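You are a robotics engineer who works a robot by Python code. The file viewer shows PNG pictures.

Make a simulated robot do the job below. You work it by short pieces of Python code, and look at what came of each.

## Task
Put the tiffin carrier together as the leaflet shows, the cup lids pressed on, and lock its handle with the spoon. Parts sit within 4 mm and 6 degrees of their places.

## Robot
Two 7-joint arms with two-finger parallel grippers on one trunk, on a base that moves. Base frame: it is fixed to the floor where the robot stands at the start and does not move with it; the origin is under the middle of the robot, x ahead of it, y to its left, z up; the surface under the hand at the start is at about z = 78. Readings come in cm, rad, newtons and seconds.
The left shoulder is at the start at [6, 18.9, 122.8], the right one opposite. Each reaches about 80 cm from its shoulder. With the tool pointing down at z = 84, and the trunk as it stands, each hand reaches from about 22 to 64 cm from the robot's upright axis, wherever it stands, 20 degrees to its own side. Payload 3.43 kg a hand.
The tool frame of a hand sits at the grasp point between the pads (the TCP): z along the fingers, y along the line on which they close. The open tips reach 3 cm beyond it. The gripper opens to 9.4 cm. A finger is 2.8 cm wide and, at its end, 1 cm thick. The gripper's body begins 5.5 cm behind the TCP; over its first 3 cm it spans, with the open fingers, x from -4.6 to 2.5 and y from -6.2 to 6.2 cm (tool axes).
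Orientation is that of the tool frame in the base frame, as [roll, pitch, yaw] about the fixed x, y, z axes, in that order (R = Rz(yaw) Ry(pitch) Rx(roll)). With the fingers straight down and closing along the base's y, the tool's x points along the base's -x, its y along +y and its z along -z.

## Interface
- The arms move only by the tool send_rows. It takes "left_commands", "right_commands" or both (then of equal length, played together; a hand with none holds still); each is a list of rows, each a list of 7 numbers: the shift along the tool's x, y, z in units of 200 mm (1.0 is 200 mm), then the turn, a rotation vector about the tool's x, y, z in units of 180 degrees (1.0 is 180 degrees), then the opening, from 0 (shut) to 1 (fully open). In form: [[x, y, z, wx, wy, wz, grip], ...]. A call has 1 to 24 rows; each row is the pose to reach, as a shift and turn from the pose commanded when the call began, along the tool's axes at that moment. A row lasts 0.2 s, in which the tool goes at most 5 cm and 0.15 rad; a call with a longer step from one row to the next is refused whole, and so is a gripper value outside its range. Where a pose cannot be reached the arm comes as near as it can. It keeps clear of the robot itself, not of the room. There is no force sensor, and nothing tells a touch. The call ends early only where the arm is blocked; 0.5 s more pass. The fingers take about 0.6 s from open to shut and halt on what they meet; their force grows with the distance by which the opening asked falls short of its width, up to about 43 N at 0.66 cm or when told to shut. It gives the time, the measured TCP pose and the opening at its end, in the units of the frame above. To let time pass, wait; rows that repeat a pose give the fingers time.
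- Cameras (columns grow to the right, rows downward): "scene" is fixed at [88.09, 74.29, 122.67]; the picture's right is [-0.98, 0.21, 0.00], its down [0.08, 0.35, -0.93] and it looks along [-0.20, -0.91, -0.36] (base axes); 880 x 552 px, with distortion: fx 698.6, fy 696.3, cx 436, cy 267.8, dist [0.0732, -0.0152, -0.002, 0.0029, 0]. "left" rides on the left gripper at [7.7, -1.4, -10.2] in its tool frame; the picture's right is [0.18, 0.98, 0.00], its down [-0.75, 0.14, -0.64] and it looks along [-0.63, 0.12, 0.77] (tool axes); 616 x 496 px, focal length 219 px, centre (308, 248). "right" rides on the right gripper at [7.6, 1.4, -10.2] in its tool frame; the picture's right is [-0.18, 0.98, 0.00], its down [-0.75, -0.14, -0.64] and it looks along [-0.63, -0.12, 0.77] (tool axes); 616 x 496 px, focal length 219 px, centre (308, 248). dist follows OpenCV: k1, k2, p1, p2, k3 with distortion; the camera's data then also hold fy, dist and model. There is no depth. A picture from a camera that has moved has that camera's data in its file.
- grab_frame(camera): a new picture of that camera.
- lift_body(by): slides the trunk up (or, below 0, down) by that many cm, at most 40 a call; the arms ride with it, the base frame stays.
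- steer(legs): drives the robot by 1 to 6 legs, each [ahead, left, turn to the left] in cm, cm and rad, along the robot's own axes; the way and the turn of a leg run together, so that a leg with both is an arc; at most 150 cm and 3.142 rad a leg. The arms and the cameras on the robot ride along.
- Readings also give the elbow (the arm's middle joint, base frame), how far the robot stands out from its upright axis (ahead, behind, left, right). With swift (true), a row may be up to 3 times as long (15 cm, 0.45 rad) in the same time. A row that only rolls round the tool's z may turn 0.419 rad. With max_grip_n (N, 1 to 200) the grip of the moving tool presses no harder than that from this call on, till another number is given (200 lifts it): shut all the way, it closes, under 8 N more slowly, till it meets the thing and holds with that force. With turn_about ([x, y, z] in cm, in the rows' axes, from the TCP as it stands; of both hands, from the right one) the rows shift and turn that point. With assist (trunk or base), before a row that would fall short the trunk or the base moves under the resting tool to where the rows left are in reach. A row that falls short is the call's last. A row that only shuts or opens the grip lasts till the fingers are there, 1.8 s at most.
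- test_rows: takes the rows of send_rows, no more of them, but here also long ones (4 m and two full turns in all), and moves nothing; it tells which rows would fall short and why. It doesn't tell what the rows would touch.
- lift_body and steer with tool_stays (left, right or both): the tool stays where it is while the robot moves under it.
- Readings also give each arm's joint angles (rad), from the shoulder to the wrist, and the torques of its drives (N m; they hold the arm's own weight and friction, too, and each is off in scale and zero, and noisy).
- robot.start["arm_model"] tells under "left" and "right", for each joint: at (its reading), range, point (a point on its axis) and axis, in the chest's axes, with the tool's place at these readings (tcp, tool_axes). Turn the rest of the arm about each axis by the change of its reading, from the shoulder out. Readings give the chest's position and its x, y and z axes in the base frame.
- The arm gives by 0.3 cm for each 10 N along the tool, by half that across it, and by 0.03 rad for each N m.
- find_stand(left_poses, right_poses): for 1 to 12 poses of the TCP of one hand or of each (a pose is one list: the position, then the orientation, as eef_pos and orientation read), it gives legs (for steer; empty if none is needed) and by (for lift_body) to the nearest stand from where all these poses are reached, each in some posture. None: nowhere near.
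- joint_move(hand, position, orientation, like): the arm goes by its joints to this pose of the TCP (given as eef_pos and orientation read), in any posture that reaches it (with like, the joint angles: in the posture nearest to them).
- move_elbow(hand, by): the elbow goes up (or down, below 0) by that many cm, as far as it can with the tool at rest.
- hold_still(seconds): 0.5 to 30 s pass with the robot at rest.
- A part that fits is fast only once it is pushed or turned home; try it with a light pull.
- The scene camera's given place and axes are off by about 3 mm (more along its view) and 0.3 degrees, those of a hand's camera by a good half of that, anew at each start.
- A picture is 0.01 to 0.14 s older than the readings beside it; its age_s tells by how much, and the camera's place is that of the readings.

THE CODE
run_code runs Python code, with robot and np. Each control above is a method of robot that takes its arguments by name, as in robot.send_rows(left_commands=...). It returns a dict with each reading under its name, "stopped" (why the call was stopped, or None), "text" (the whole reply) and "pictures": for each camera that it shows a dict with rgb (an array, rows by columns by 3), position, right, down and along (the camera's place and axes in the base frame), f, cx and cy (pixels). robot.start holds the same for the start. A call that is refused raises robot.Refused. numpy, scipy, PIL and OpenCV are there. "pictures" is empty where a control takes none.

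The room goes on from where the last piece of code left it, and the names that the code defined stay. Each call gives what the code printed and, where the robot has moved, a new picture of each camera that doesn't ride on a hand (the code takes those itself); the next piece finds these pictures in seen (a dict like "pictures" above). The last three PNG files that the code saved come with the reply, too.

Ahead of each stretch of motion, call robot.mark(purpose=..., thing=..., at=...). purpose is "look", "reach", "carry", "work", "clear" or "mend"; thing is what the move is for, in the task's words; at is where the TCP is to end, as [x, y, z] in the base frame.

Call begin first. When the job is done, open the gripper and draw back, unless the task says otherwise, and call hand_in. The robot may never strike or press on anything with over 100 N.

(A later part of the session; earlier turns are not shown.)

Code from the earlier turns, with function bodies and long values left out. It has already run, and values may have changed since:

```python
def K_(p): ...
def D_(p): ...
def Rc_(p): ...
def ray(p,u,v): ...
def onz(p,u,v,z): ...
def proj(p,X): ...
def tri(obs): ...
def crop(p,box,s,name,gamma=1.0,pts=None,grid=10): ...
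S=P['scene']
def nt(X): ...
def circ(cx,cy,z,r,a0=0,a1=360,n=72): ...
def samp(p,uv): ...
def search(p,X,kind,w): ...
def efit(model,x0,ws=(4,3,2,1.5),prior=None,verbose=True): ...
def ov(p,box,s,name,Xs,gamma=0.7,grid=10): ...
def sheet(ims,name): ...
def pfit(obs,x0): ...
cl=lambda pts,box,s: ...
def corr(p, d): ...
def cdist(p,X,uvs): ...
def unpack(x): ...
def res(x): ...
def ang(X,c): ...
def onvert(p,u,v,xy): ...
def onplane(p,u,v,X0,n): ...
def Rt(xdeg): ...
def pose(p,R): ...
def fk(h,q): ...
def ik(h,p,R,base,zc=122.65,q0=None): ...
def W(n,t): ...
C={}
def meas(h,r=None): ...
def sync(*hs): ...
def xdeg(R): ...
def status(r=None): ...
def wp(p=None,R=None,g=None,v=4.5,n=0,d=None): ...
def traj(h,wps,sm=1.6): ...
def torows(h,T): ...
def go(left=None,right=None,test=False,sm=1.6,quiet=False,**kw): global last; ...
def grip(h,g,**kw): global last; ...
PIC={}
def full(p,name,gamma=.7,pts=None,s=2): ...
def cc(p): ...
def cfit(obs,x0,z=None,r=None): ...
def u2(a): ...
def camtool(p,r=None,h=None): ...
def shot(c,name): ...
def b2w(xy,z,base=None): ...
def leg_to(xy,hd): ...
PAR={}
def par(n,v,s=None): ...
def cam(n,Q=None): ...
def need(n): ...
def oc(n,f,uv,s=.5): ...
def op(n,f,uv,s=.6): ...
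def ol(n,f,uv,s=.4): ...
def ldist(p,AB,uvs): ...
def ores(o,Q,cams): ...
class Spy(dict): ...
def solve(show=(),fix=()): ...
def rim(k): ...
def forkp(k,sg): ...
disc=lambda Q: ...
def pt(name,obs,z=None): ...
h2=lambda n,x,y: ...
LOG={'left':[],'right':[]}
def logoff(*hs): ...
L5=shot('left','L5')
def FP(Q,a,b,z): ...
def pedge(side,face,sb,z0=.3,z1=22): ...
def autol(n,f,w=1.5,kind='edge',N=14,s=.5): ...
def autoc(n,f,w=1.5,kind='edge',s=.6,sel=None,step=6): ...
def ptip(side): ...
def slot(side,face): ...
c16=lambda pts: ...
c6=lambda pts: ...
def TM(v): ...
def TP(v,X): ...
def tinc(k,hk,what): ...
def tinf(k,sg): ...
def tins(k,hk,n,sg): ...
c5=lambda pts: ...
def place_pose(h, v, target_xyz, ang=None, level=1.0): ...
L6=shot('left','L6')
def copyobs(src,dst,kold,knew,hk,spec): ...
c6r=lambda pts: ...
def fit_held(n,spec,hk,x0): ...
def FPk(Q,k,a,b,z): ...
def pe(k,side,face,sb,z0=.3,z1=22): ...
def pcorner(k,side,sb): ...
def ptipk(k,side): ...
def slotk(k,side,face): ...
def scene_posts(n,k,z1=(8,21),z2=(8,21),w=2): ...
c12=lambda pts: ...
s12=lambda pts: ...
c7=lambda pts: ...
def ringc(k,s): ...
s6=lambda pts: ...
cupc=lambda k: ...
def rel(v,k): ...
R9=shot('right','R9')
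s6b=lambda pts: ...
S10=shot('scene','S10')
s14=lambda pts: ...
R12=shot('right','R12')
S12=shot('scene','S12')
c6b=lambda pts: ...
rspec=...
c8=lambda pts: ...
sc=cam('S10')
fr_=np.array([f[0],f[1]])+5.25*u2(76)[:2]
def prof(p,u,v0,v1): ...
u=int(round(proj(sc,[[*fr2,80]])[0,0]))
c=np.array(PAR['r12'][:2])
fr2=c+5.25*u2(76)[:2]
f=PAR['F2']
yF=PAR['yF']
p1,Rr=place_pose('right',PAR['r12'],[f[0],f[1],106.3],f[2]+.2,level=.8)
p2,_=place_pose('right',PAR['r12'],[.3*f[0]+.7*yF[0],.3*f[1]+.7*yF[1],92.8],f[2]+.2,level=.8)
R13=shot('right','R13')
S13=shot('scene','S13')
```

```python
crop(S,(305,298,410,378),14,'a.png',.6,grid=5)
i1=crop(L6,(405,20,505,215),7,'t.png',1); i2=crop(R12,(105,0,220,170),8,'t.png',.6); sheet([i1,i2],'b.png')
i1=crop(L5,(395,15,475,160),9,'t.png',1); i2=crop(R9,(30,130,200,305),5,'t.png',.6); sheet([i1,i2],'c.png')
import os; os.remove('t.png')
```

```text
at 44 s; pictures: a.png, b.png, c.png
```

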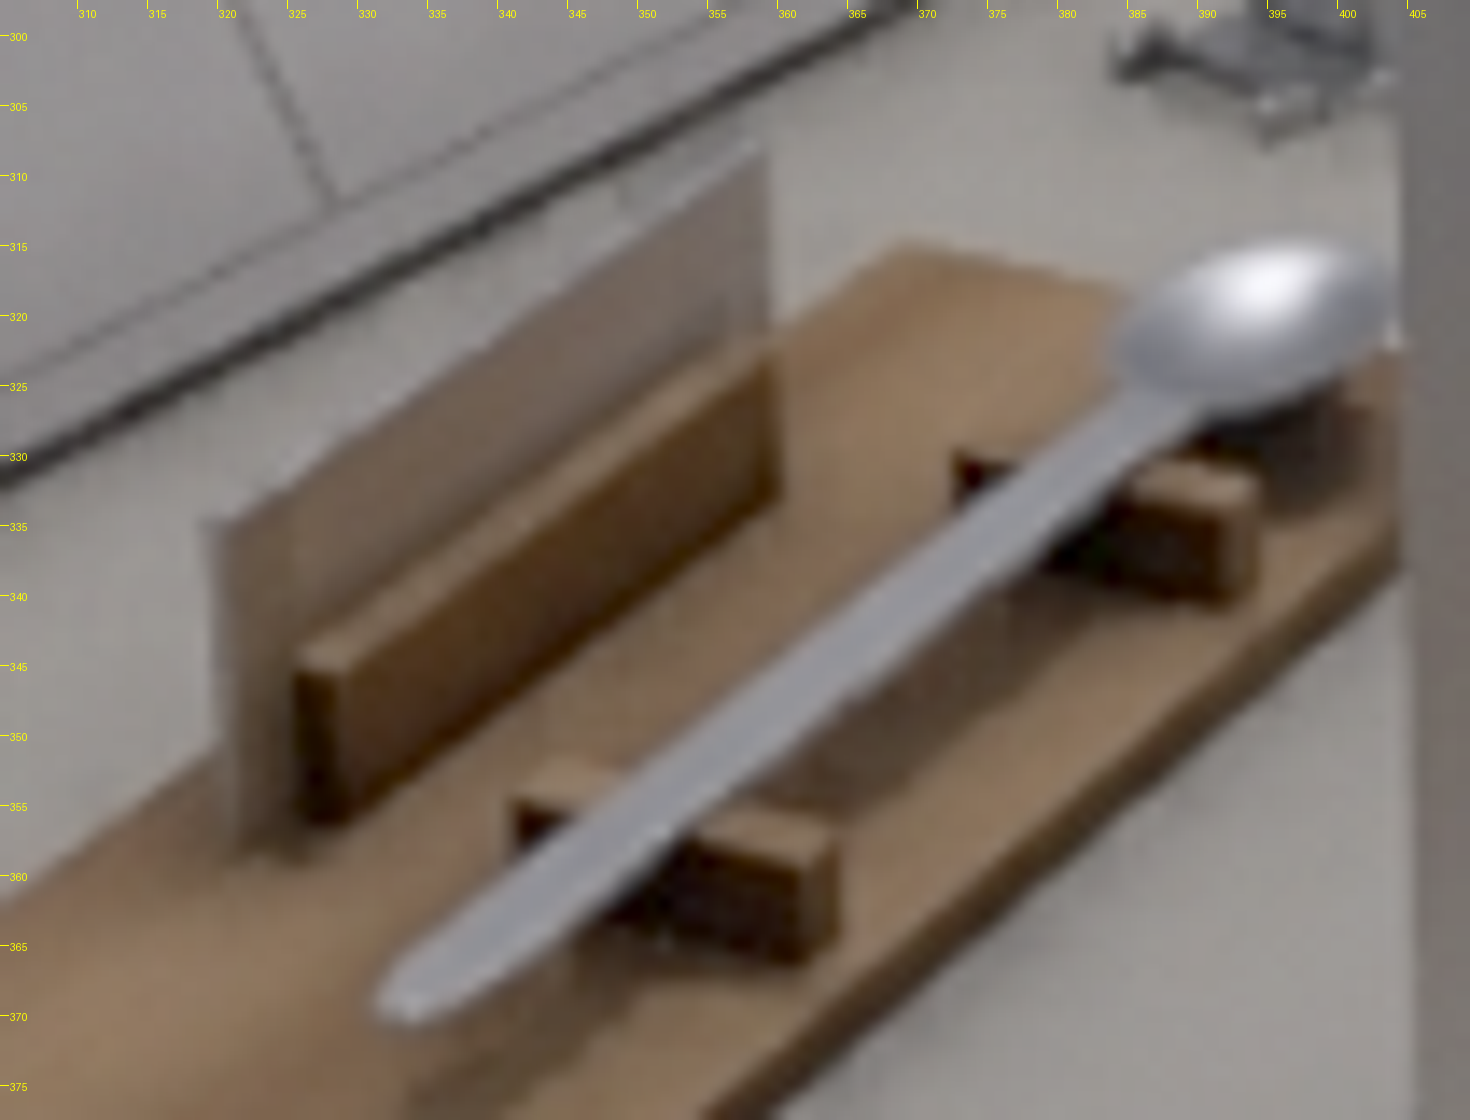

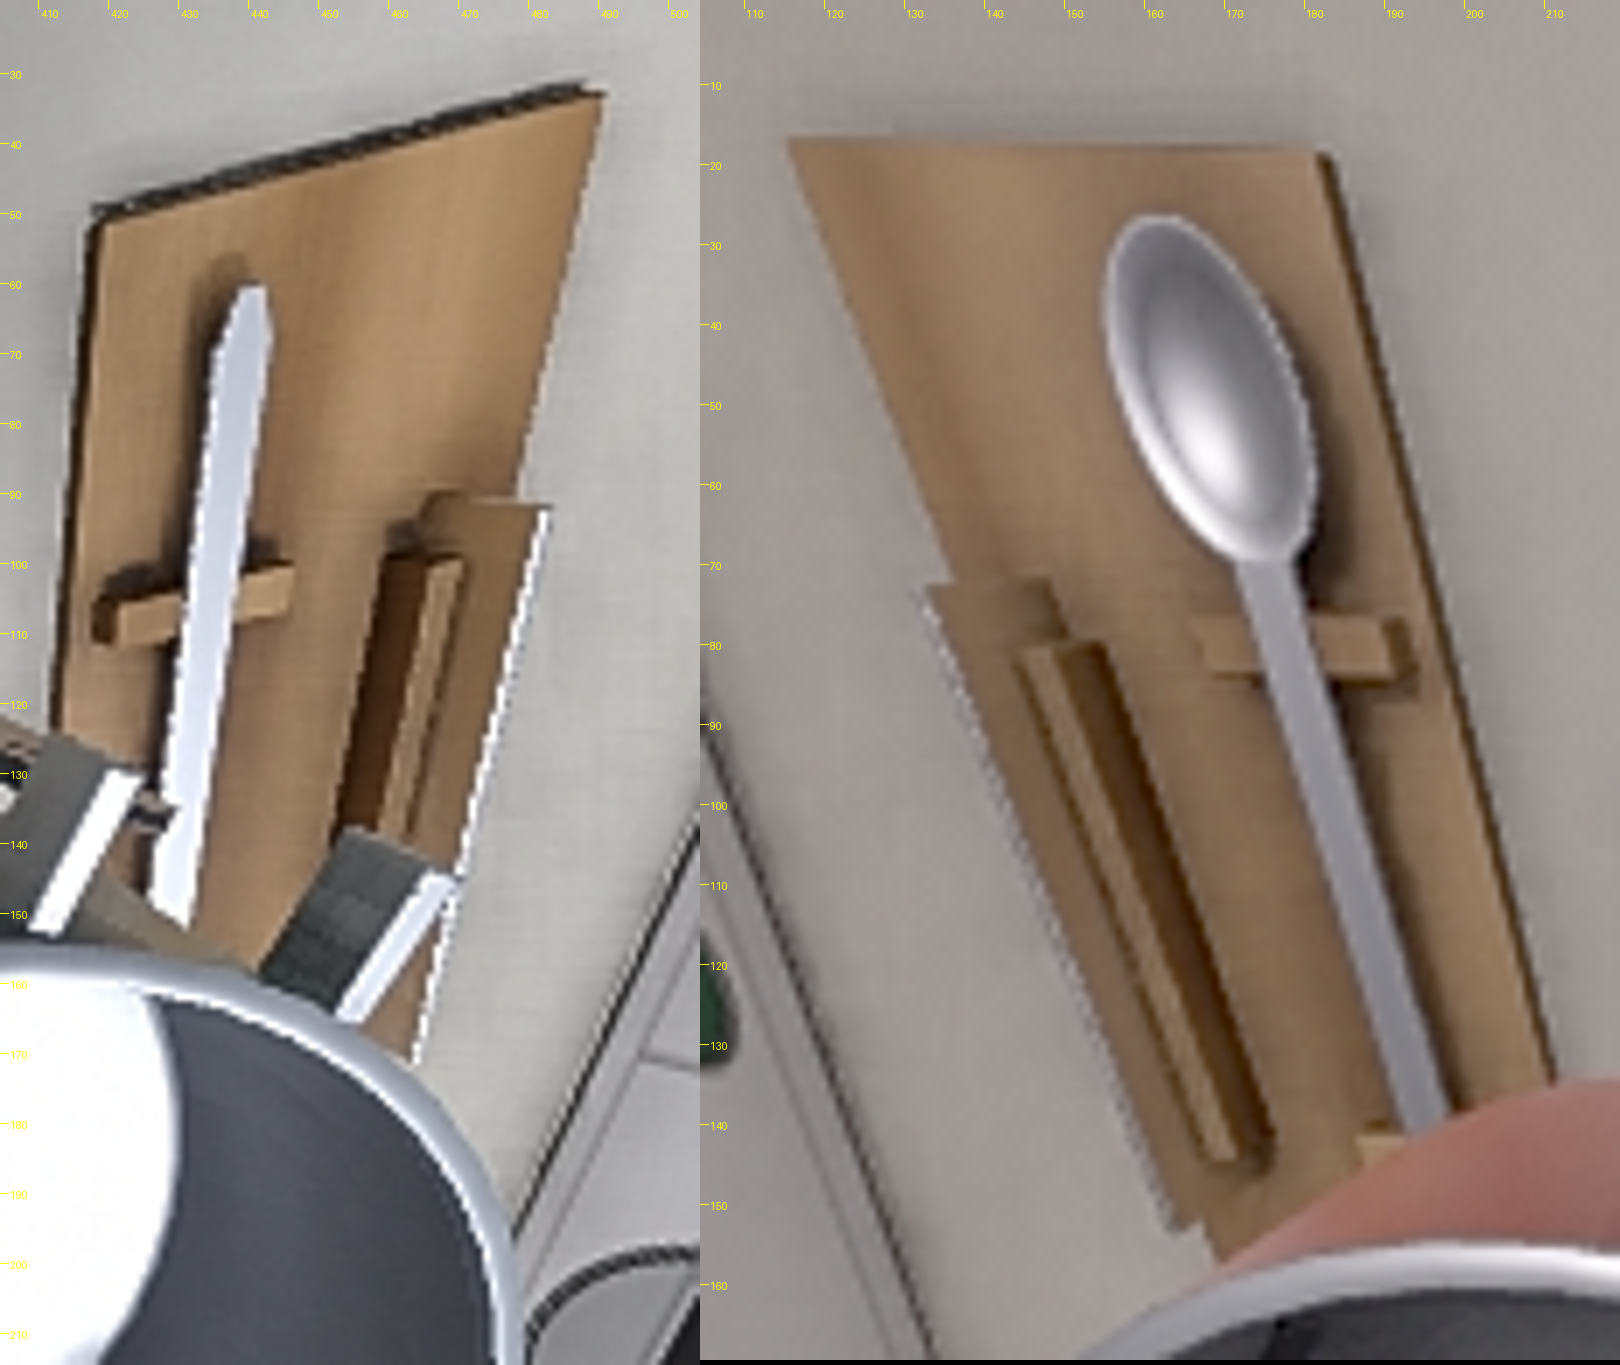

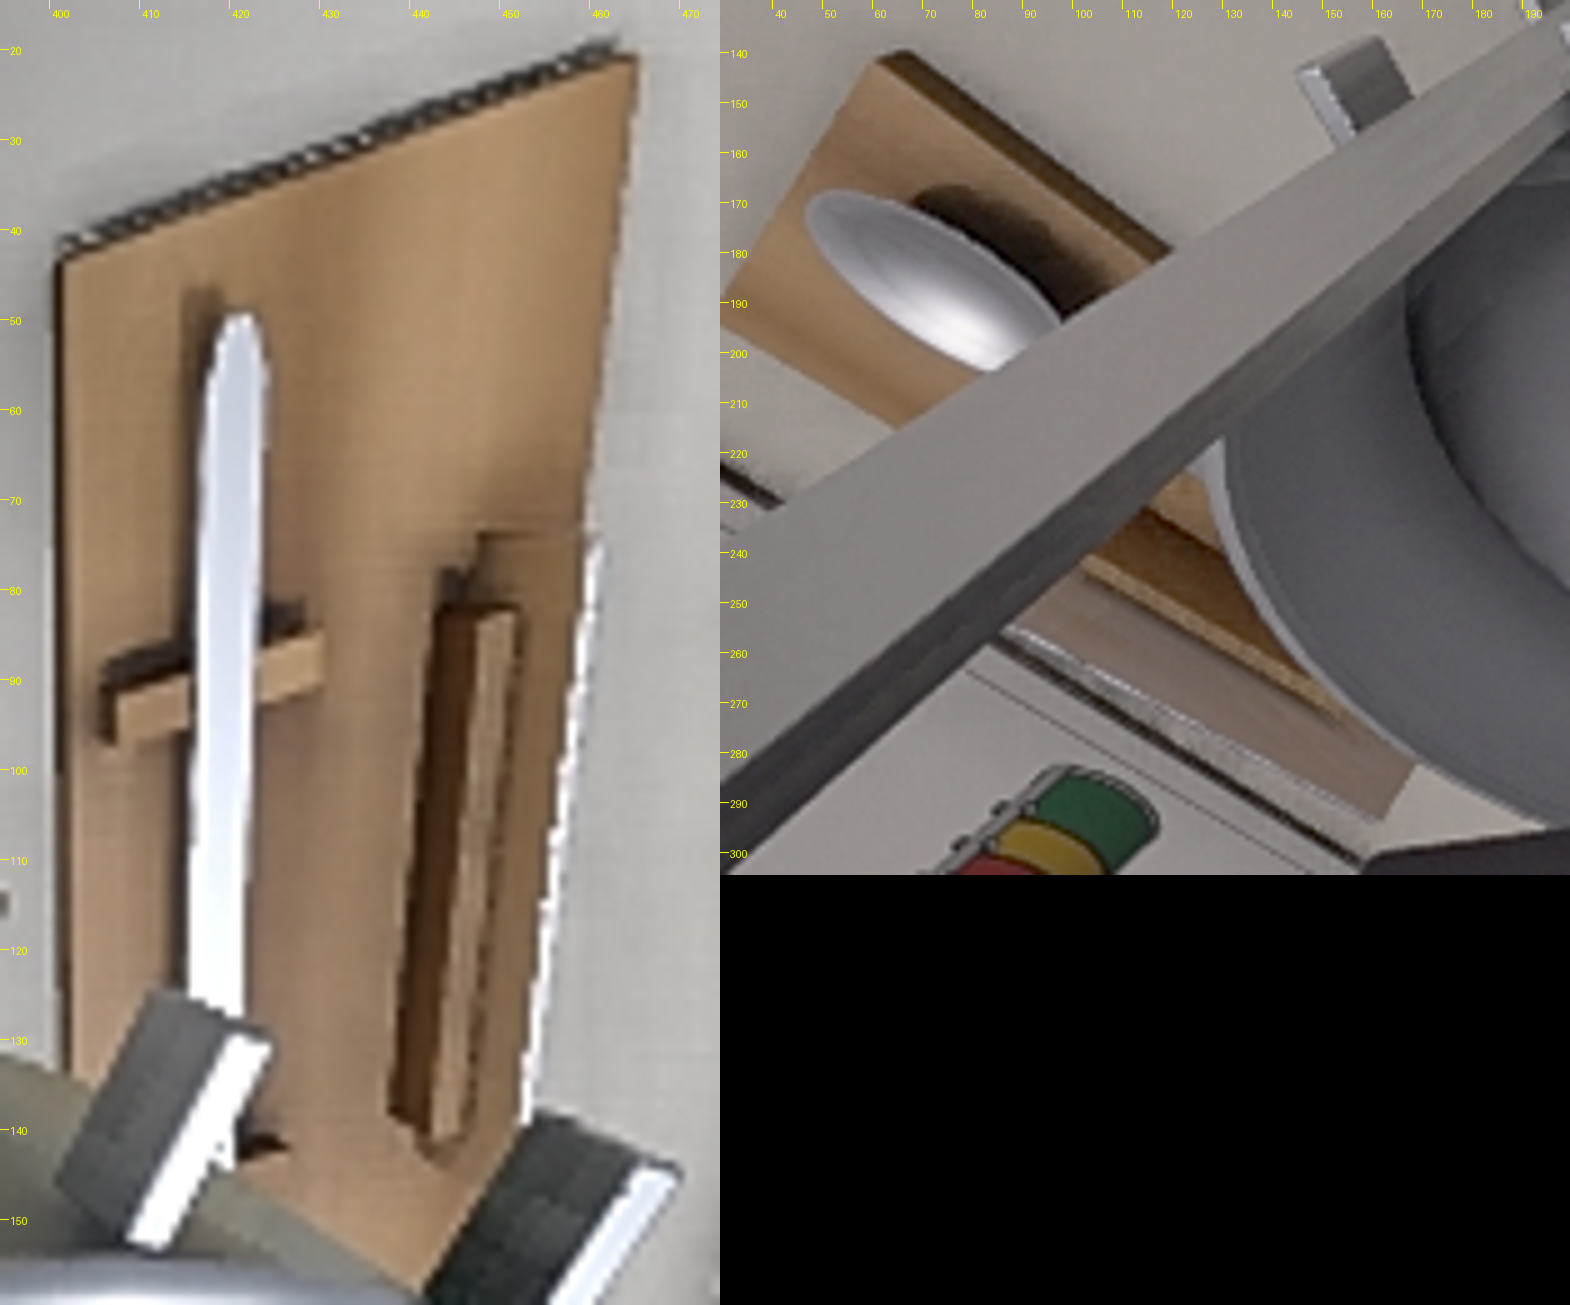

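```python
sS=lambda x,y:('S',*cl([(x,y)],(305,298),14)[0]); l6=lambda x,y:('L6',*cl([(x,y)],(405,20),7)[0]); r12=lambda x,y:('R12',*cl([(x-700,y)],(105,0),8)[0]); l5=lambda x,y:('L5',*cl([(x,y)],(395,15),9)[0]); r9=lambda x,y:('R9',*cl([(x-720,y)],(30,130),5)[0]); r8=lambda x,y:('R8',*cl([(x,y)],(115,70),6)[0])
pt('dA',[sS(215,525),l6(546,509),r12(1175,1228),l5(597,538),r9(1380,820)])
pt('dB',[sS(757,143),r12(927,595)])
pt('dA0',[sS(235,852),l6(430,503),l5(480,540)])
pt('wallA',[sS(318,662),l6(447,561),r12(1220,1160),l5(495,611)])
pt('wallB',[sS(760,352),r12(1036,648),l5(447,1137)])
pt('sTip',[sS(398,1010),l6(252,287),l5(240,314)])
pt('bd1',[sS(908,242),r12(789,138),r8(146,427),('L0',115.8,241.8),h2('L3',1040,90)])
pt('bd2',[r12(1319,156),r8(320,227),r9(877,62),h2('L3',915,38)])
pt('bd3',[l6(103,225),l5(63,266),('S',340.3,389.3)])
pt('bd4',[l6(605,96),l5(637,60),('S',287.7,375.2)])
pt('blk1',[sS(800,852),l6(116,612),l5(117,700)])
c5=lambda pts:cl(pts,(115,70),5)
op('R13',slotk('F2',-1,1),c5([(303,908),(583,998),(603,931),(352,846)]),1.5)
ol('R13',pe('F2',-1,1,-1),c5([(295,818),(570,470),(690,325)]),1.2);ol('R13',pe('F2',-1,1,1),c5([(662,944),(790,540),(835,420)]),1.2)
op('R13',lambda Q:[FPk(Q,'F2',-Q['post'][0]-Q['post'][1],s*Q['post'][2],Q['post'][4]) for s in(-1,1)],c5([(186,956),(612,1087)]),1.5)
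oc('R13',tinc('yF','h','rim'),c5([(400,350),(480,327),(580,319)]),.8)
solve(show=['dscene','dleft','dright','zt','F2','post','dA','dB','dA0','wallA','wallB','sTip','bd1','bd2','bd3','bd4','blk1'])
dA,dB=PAR['dA'],PAR['dB']; print(np.linalg.norm(dA-dB),ang(dA,dB),(dA+dB)/2)
```

```text
dA [85.11 -8.51 82.  ] [array([-0. ,  0.3]), array([-0.4, -0.1]), array([-0.4,  0.1]), array([-0.3,  0.6]), array([-0.1,  0.3])]
dB [ 79.16 -15.88  82.08] [array([0.2, 0.1]), array([-0.3,  0.1])]
dA0 [85.09 -8.59 78.55] [array([0.2, 0.1]), array([ 0. , -0.5]), array([0.3, 0.3])]
wallA [84.24 -8.83 80.36] [array([-0.1, -0. ]), array([-0.1, -0.1]), array([0.3, 0.1]), array([0.3, 0.2])]
wallB [ 79.37 -15.14  80.16] [array([-0.3, -0.2]), array([-0.3, -0.3]), array([-0.4, -0.1])]
sTip [84.07 -2.68 80.  ] [array([-0.4, -0.1]), array([-0.2, -0.1]), array([-0.3,  0.4])]
bd1 [ 77.06 -20.99  78.45] [array([0.3, 0.2]), array([ 0.3, -0. ]), array([ 1., -0.]), array([-0.2,  0. ]), array([1.6, 0.7])]
bd2 [ 70.87 -16.11  78.48] [array([-0.6, -1.1]), array([ 0.6, -0.1]), array([ 0.2, -0.4]), array([ 1.1, -0.7])]
bd3 [83.35 -0.52 78.34] [array([-0.2,  0.1]), array([ 0.4, -0.4]), array([0.3, 0. ])]
bd4 [89.58 -5.47 78.37] [array([-0.6,  0.2]), array([0.1, 0. ]), array([-0.3, -0.2])]
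blk1 [80.11 -5.14 79.77] [array([0.4, 0.1]), array([ 0.2, -0.5]), array([0.2, 0.2])]
dscene [-0.02 -0.09 -0.42  0.08 -0.19 -0.1 ] +- [0.11 0.13 0.15 0.04 0.07 0.05]
dleft [ 0.2   0.27  0.1  -0.06 -0.03 -0.01] +- [0.06 0.1  0.11 0.08 0.08 0.08]
dright [-0.05  0.08  0.27 -0.05 -0.11 -0.06] +- [0.07 0.1  0.11 0.08 0.08 0.08]
zt [77.81] +- [0.14]
F2 [70.04  0.03 23.97] +- [0.06 0.08 0.33]
post [ 5.46  0.24  0.87 23.19 22.12  0.45 21.44  0.61  0.27] +- [0.02 0.02 0.01 0.06 0.06 0.03 0.05 0.02 0.02]
dA [85.11 -8.54 81.98] +- [0.09 0.1  0.17]
dB [ 79.13 -15.92  82.08] +- [0.11 0.12 0.19]
dA0 [85.06 -8.62 78.55] +- [0.09 0.15 0.21]
wallA [84.21 -8.86 80.35] +- [0.09 0.11 0.19]
wallB [ 79.33 -15.16  80.16] +- [0.1  0.12 0.2 ]
sTip [84.05 -2.7  80.01] +- [0.09 0.12 0.19]
bd1 [ 77.03 -21.02  78.46] +- [0.1  0.1  0.18]
bd2 [ 70.87 -16.14  78.41] +- [0.1  0.09 0.21]
bd3 [83.33 -0.54 78.35] +- [0.09 0.11 0.19]
bd4 [89.56 -5.49 78.38] +- [0.1  0.13 0.2 ]
blk1 [80.07 -5.16 79.77] +- [0.09 0.13 0.2 ]
  bad 98 R8 c [ 2.2 -0.2 -1.1 -0.8 -0.4  1.   1.2  0.3 -0.2  0.1  0.3  0.3  2.7]
  bad 123 R12 c [-3.3 -0.1  0.5  0.3 -0.3  0.2  0.6  0.7]
9.499367604117412 (np.float64(51.015437684121395), np.float64(9.498872144716692)) [ 82.12 -12.23  82.03]
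at 44 s; pictures: none, as the robot has not moved
```

```python
for h in LOG: print(h,np.mean(LOG[h],0),np.std(LOG[h],0))
dc=(dA+dB)/2; gp=np.array([dc[0]-.1,dc[1],83.65])
rp=[wp(d=[0,0,4.2],v=2.2),wp([61.5,5.5,102],v=3.5),wp([48,-8,99],Rt(222)),wp([36.9,-20.2,92],Rt(204),6.4)]
lp=[wp(n=5),wp([84.5,-6,96],Rt(51),1.8),wp(gp+[0,0,6]),wp(gp+[0,0,2.2],v=2.5)]
go(left=lp+[wp(gp)],right=rp,test=True)
robot.mark(purpose='clear',thing='red tin',at=[36.9,-20.2,92])
grip('right',2.4)
robot.mark(purpose='reach',thing='divider',at=gp.tolist())
go(left=lp+[wp(gp,v=1.5)],right=rp); logoff('left','right')
L14=shot('left','L14'); S14=shot('scene','S14'); R14=shot('right','R14'); crop(L14,(200,60,420,300),5,'a.png',1); crop(S14,(300,180,510,410),6,'b.png',.6); full(R14,'c.png')
```

```text
left [ 0.01  0.    0.12  0.06  0.02 -0.07] [0.19 0.1  0.17 0.23 0.05 0.13]
right [ 0.    0.06  0.03 -0.14 -0.13  0.09] [0.07 0.06 0.14 0.15 0.09 0.07]
15 rows: every row is in reach
right gap 2.39 None
t 50.0 stopped None base [36.64, 22.8, -0.803] chest z 122.23
  left [ 82.01 -12.25  83.8 ] x@51.3 z [ 0. -0. -1.] gap 1.81 meas-cmd [-0.01 -0.02  0.15] [-0.04 -0.23  0.28] q [-0.188, 1.41, 0.021, 1.044, -0.007, 0.663, -1.246]
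  right [ 36.75 -20.07  91.82] x@203.9 z [ 0. -0. -1.] gap 6.35 meas-cmd [-0.15  0.13 -0.18] [-0.14 -0.19 -0.07] q [0.379, 0.34, 0.888, 1.85, 0.035, 0.058, -1.639]
at 50 s; pictures: scene, a.png, b.png, c.png
```

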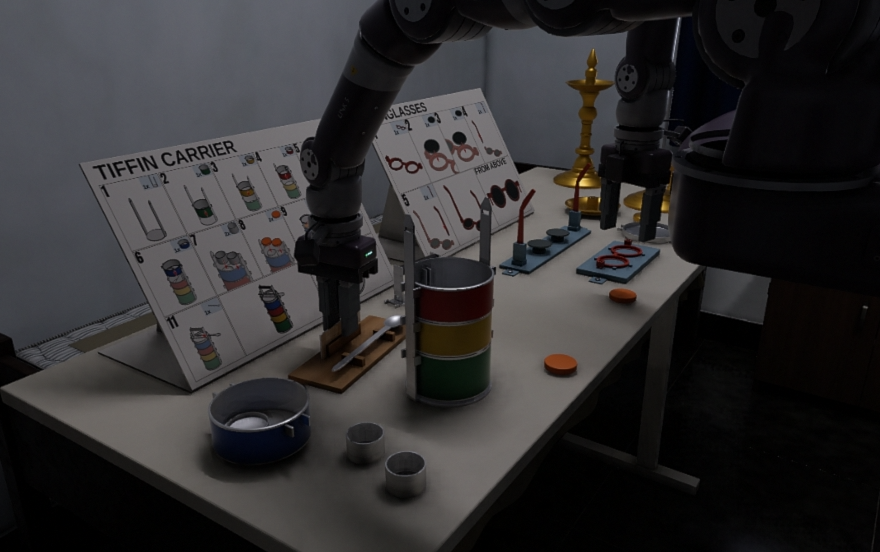

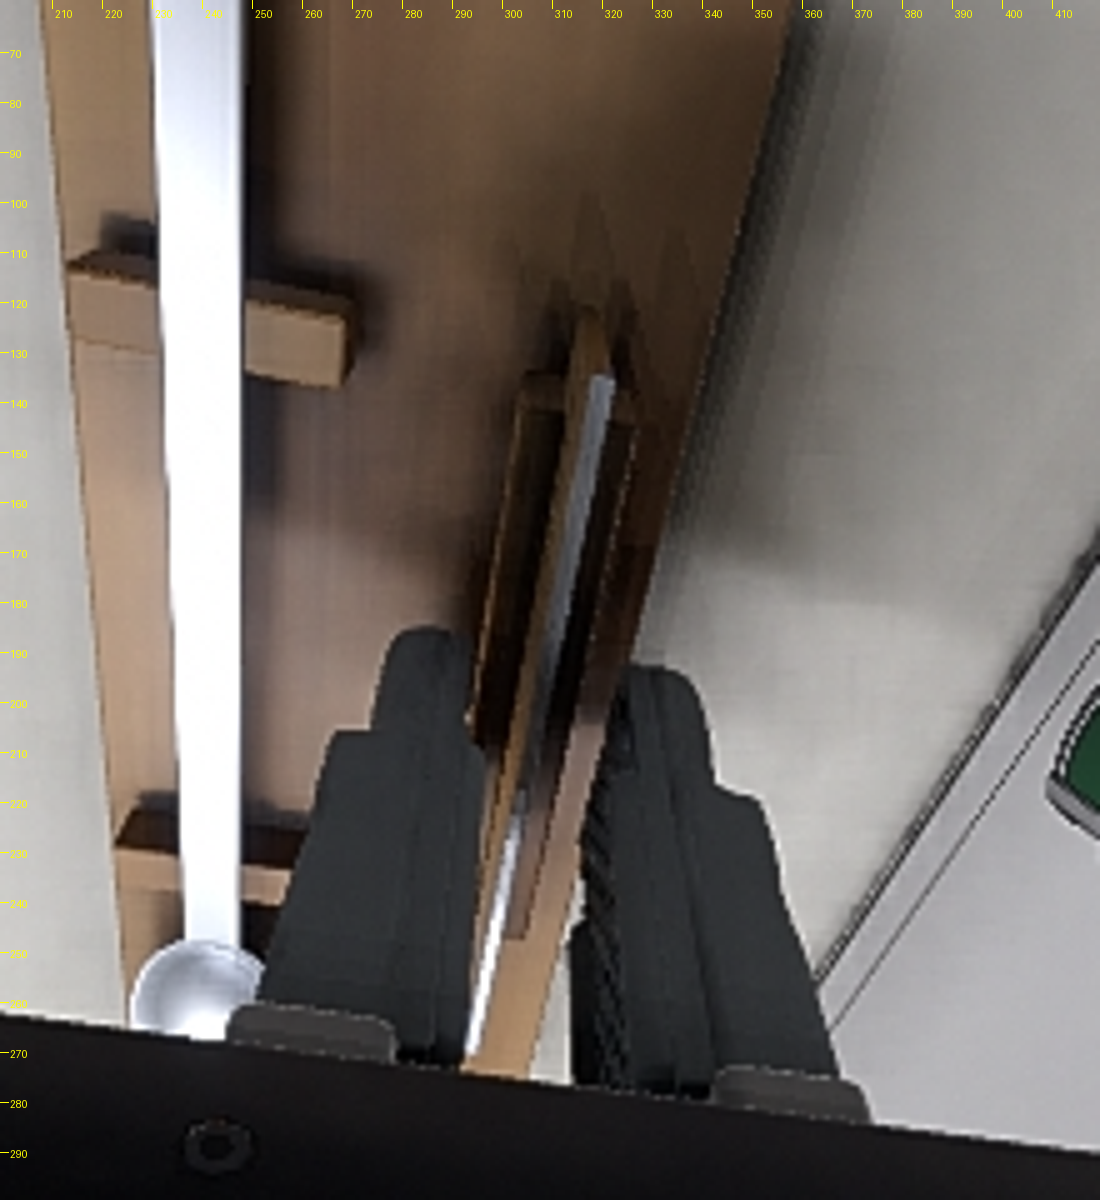

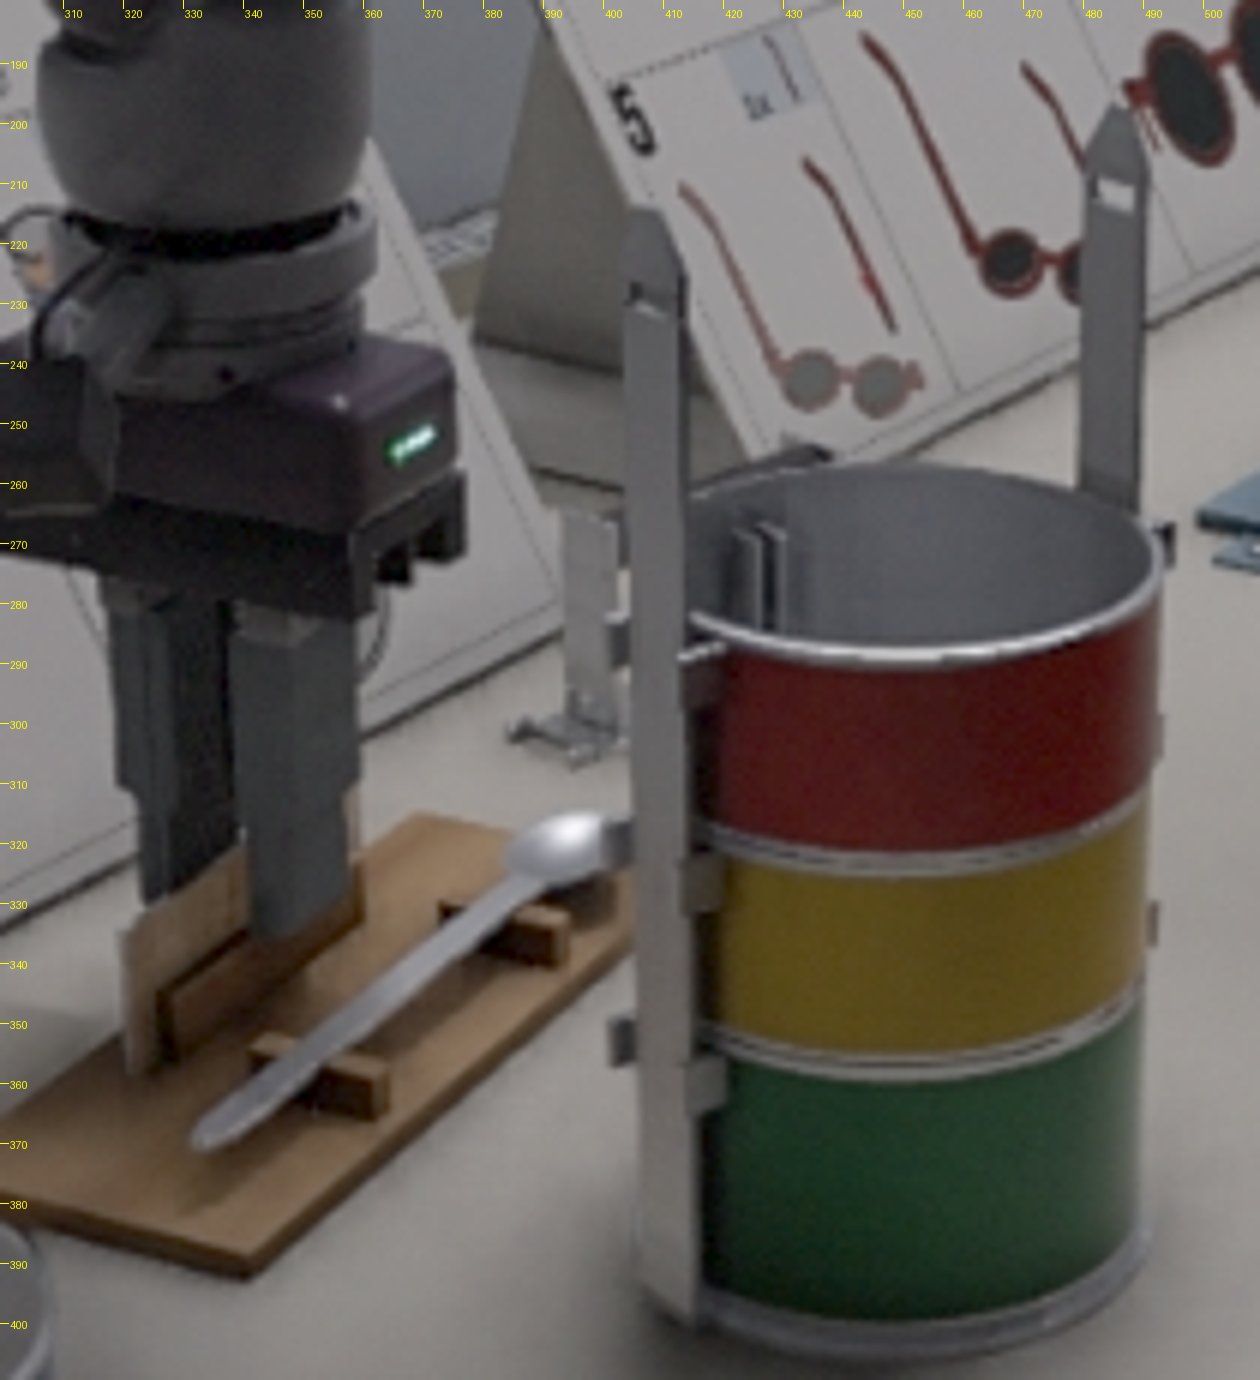

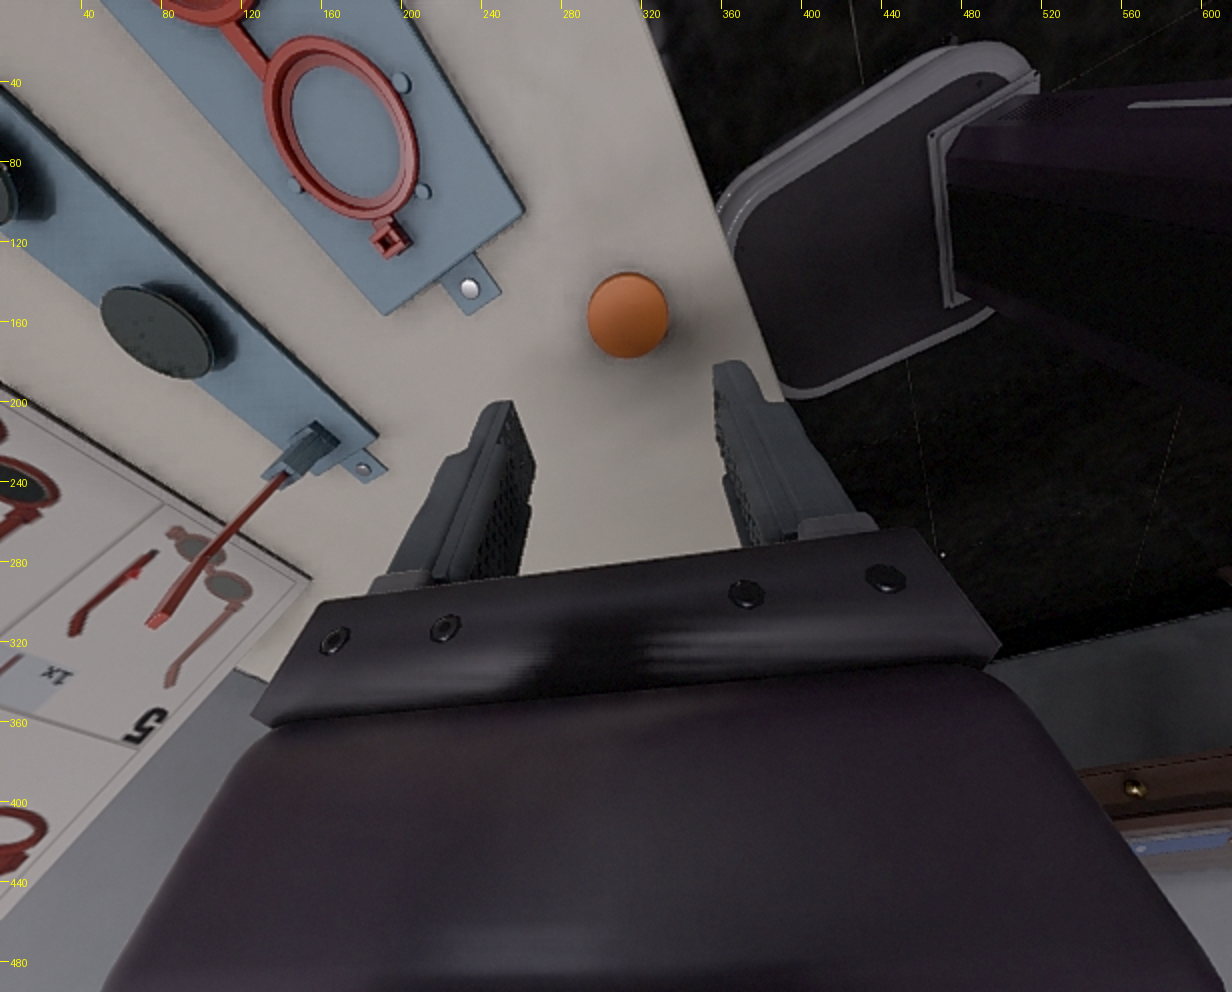

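```python
def nomcam(h):
    ts=[camtool(p) for p in PIC.values() if p['cam']==h and 'r' in p and h+'_eef_pos' in p['r']]
    o=np.mean([t[0] for t in ts],0); M=np.mean([t[1] for t in ts],0); u,s,vt=np.linalg.svd(M); M=u@vt
    return dict(position=o,right=M[0],down=M[1],along=M[2],f=219.3,cx=308.,cy=248.,rgb=np.zeros((496,616,3),np.uint8),_f=None),len(ts),np.std([t[0] for t in ts],0)
for h in('left','right'): n_,k,sd=nomcam(h); print(h,n_['position'],k,sd)
def tcam(h): return corr(nomcam(h)[0],PAR['d'+h])
def ponz(p,u,v,z): return onz(p,u,v,z)
tl=tcam('left');tr=tcam('right')
print('L plate',onz(tl,162.3,258.3,-5.5),onz(tl,450,294.3,-5.5),'R plate',onz(tr,161,300.5,-5.5),onz(tr,456,263.7,-5.5))
crop(L14,(270,110,350,280),8,'a.png',.6,grid=5,pts=proj(tl,[[x,y,z] for x in(1.4,) for y in(-.9,.9) for z in(3,2,1,0,-1,-2)]+[[x,0,1.8] for x in np.arange(-4.5,5,.5)]))
for uv in cl([(603,378),(550,630),(500,900),(470,1045)],(200,60),5): print(onz(tl,*uv,1.78))
sc=cam('S14')
for v,row in zip(range(280,404),prof(S14,449,280,404)):
    if 285<v<294 or 318<v<329 or 352<v<363: print(v,row.round(0),onvert(sc,449,v,fr_)[2].round(2))
```

```text
left [  7.69  -1.35 -10.2 ] 8 [0.13 0.1  0.07]
right [  7.67   1.41 -10.23] 11 [0.05 0.08 0.06]
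L plate [ 2.34 -4.54 -5.5 ] [ 2.38  4.85 -5.5 ] R plate [ 2.34 -4.7  -5.5 ] [ 2.31  4.72 -5.5 ]
[ 4.91 -0.01  1.78]
[ 2.2  -0.03  1.78]
[-1.8   0.03  1.78]
[-4.7   0.03  1.78]
286 [36. 37. 40.] 93.24
287 [52. 51. 55.] 93.12
288 [151. 151. 154.] 93.0
289 [152. 151. 154.] 92.88
290 [59. 54. 56.] 92.76
291 [34. 23. 24.] 92.64
292 [23.  6.  6.] 92.52
293 [26.  4.  5.] 92.4
319 [32.  7.  6.] 89.2
320 [31.  7.  6.] 89.08
321 [30. 11. 10.] 88.95
322 [51. 39. 38.] 88.83
323 [54. 48. 47.] 88.7
324 [51. 47. 45.] 88.58
325 [64. 59. 53.] 88.45
326 [43. 35. 21.] 88.32
327 [41. 29.  9.] 88.2
328 [43. 31.  7.] 88.07
353 [42. 30.  7.] 84.88
354 [40. 30.  9.] 84.75
355 [46. 38. 24.] 84.62
356 [60. 56. 48.] 84.49
357 [32. 29. 25.] 84.36
358 [65. 63. 60.] 84.23
359 [60. 61. 57.] 84.1
360 [23. 28. 22.] 83.97
361 [ 8. 17.  9.] 83.84
362 [ 8. 19. 11.] 83.71
at 50 s; pictures: a.png
```

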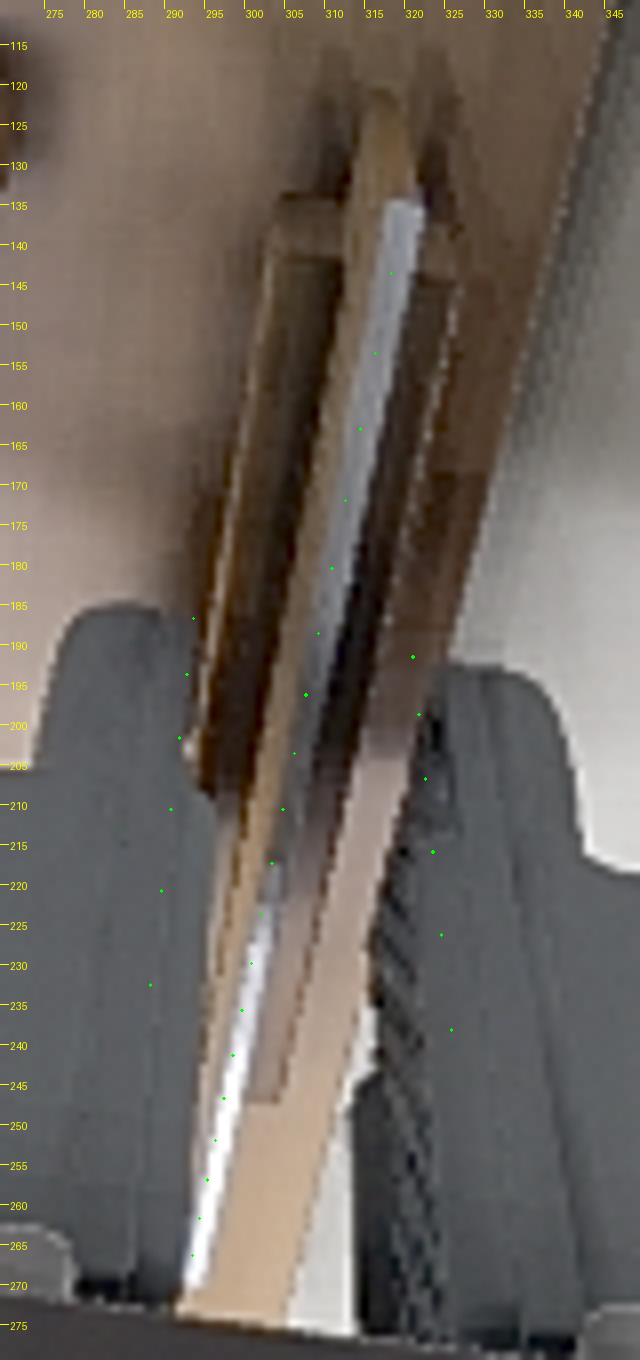

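```python
par('rib',[.27,4.2,.7,0.],[.2,.5,.5,1.0])
def ribp(k,side,sgs,top=True,r=None):
    def f(Q):
        hs,ri,d,da=Q['rib']; v=np.array(Q[k]); v[5]+=da
        return TP(v,[[s*hs,side*(ri if r is None else r),-d if top else -Q['h'][0]+Q['fl'][0]] for s in sgs])
    return f
op('R12',ribp('r12',1,(1,-1)),c6b([(283,797),(277,845)]),.6); op('R12',ribp('r12',1,(1,-1),r=4.95),c6b([(193,765),(192,814)]),.8); op('R12',ribp('r12',1,(1,-1),top=False),c6b([(425,666),(418,698)]),1)
par('rF',[70,0,92.95,0,0,204.2],[3,3,3,.3,.3,30]); s6c=lambda pts:cl(pts,(300,180),6)
oc('S14',tinc('rF','h','rim'),s6c([(700,618),(780,643),(910,654),(1020,643),(1110,612),(1157,565),(1080,488),(1000,469),(910,462),(790,471),(710,492)]),.5)
op('S14',tinf('rF',[(-1,1),(-1,-1),(1,-1)]),s6c([(612,620),(682,659),(1172,526)]),.8)
op('S14',ribp('rF',1,(-1,1)),s6c([(755,537),(781,531)]),.6)
oc('R13',tinc('rF','h','rim'),c5([(92,700),(110,610),(190,512),(300,460),(420,441),(560,452),(810,562),(890,640),(945,725),(105,820),(160,915)]),.8)
op('R13',tinf('rF',[(1,1),(1,-1)]),c5([(617,333),(865,463)]),.7); op('R13',ribp('rF',1,(1,-1)),c5([(232,668),(225,708)]),.7)
solve(show=['F2','yF','rF','rib','fl']); print(rel(PAR['rF'],'F2'))
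rF=PAR['rF']; DA=rF[5]-90+PAR['rib'][3]
hv=np.array([rF[0],rF[1],98.9])-0.1*u2(DA)
path=[wp(d=[0,0,3],v=1.3),wp([79,-11.5,96],Rt(70)),wp(hv-9*u2(DA)+[0,0,1.5],Rt(DA-6)),wp(hv+[0,0,1],Rt(DA),v=3.5),wp(hv,v=1.2)]
go(left=path,test=True)
go(left=[wp(d=-0.13*C['left'][1][:,1],g=.9,n=1)],sm=.2,quiet=True); grip('left',0)
robot.mark(purpose='carry',thing='divider',at=[float(hv[0]),float(hv[1]),94.1])
go(left=path); logoff('left')
L15=shot('left','L15'); S15=shot('scene','S15'); crop(L15,(200,80,420,300),6,'a.png',1); crop(S15,(390,180,510,310),10,'b.png',.6)
```

```text
F2 [70.04  0.03 24.06] +- [0.06 0.08 0.32]
yF [69.94 -0.07 88.55  0.01  0.22 24.25] +- [0.06 0.07 0.13 0.21 0.26 0.83]
rF [ 69.89   0.04  92.91  -0.1   -0.03 204.21] +- [0.06 0.07 0.13 0.21 0.23 0.27]
rib [ 0.29  4.21  0.98 -1.1 ] +- [0.02 0.02 0.04 0.48]
fl [0.44] +- [0.04]
  bad 98 R8 c [ 2.2 -0.2 -1.1 -0.8 -0.4  1.   1.2  0.3 -0.1  0.1  0.3  0.3  2.7]
  bad 123 R12 c [-3.3 -0.1  0.6  0.3 -0.2  0.3  0.6  0.8]
along -0.13 across 0.07 z 92.91 tilt -0.1 -0.0 ang 0.1
15 rows: every row is in reach
left gap 0.09 None
t 54.6 stopped None base [36.64, 22.8, -0.803] chest z 122.23
  left [69.81 -0.11 98.96] x@113.3 z [-0.  0. -1.] gap 0.09 meas-cmd [-0.12 -0.06  0.06] [0.02 0.11 0.17] q [-0.29, 0.552, 0.276, 1.97, 0.003, 0.342, -0.072]
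  right [ 36.75 -20.09  91.81] x@203.9 z [ 0. -0. -1.] gap 6.35 meas-cmd [-0.15  0.11 -0.19] [-0.14 -0.19 -0.07] q [0.379, 0.342, 0.887, 1.848, 0.033, 0.059, -1.635]
at 55 s; pictures: scene, a.png, b.png
```

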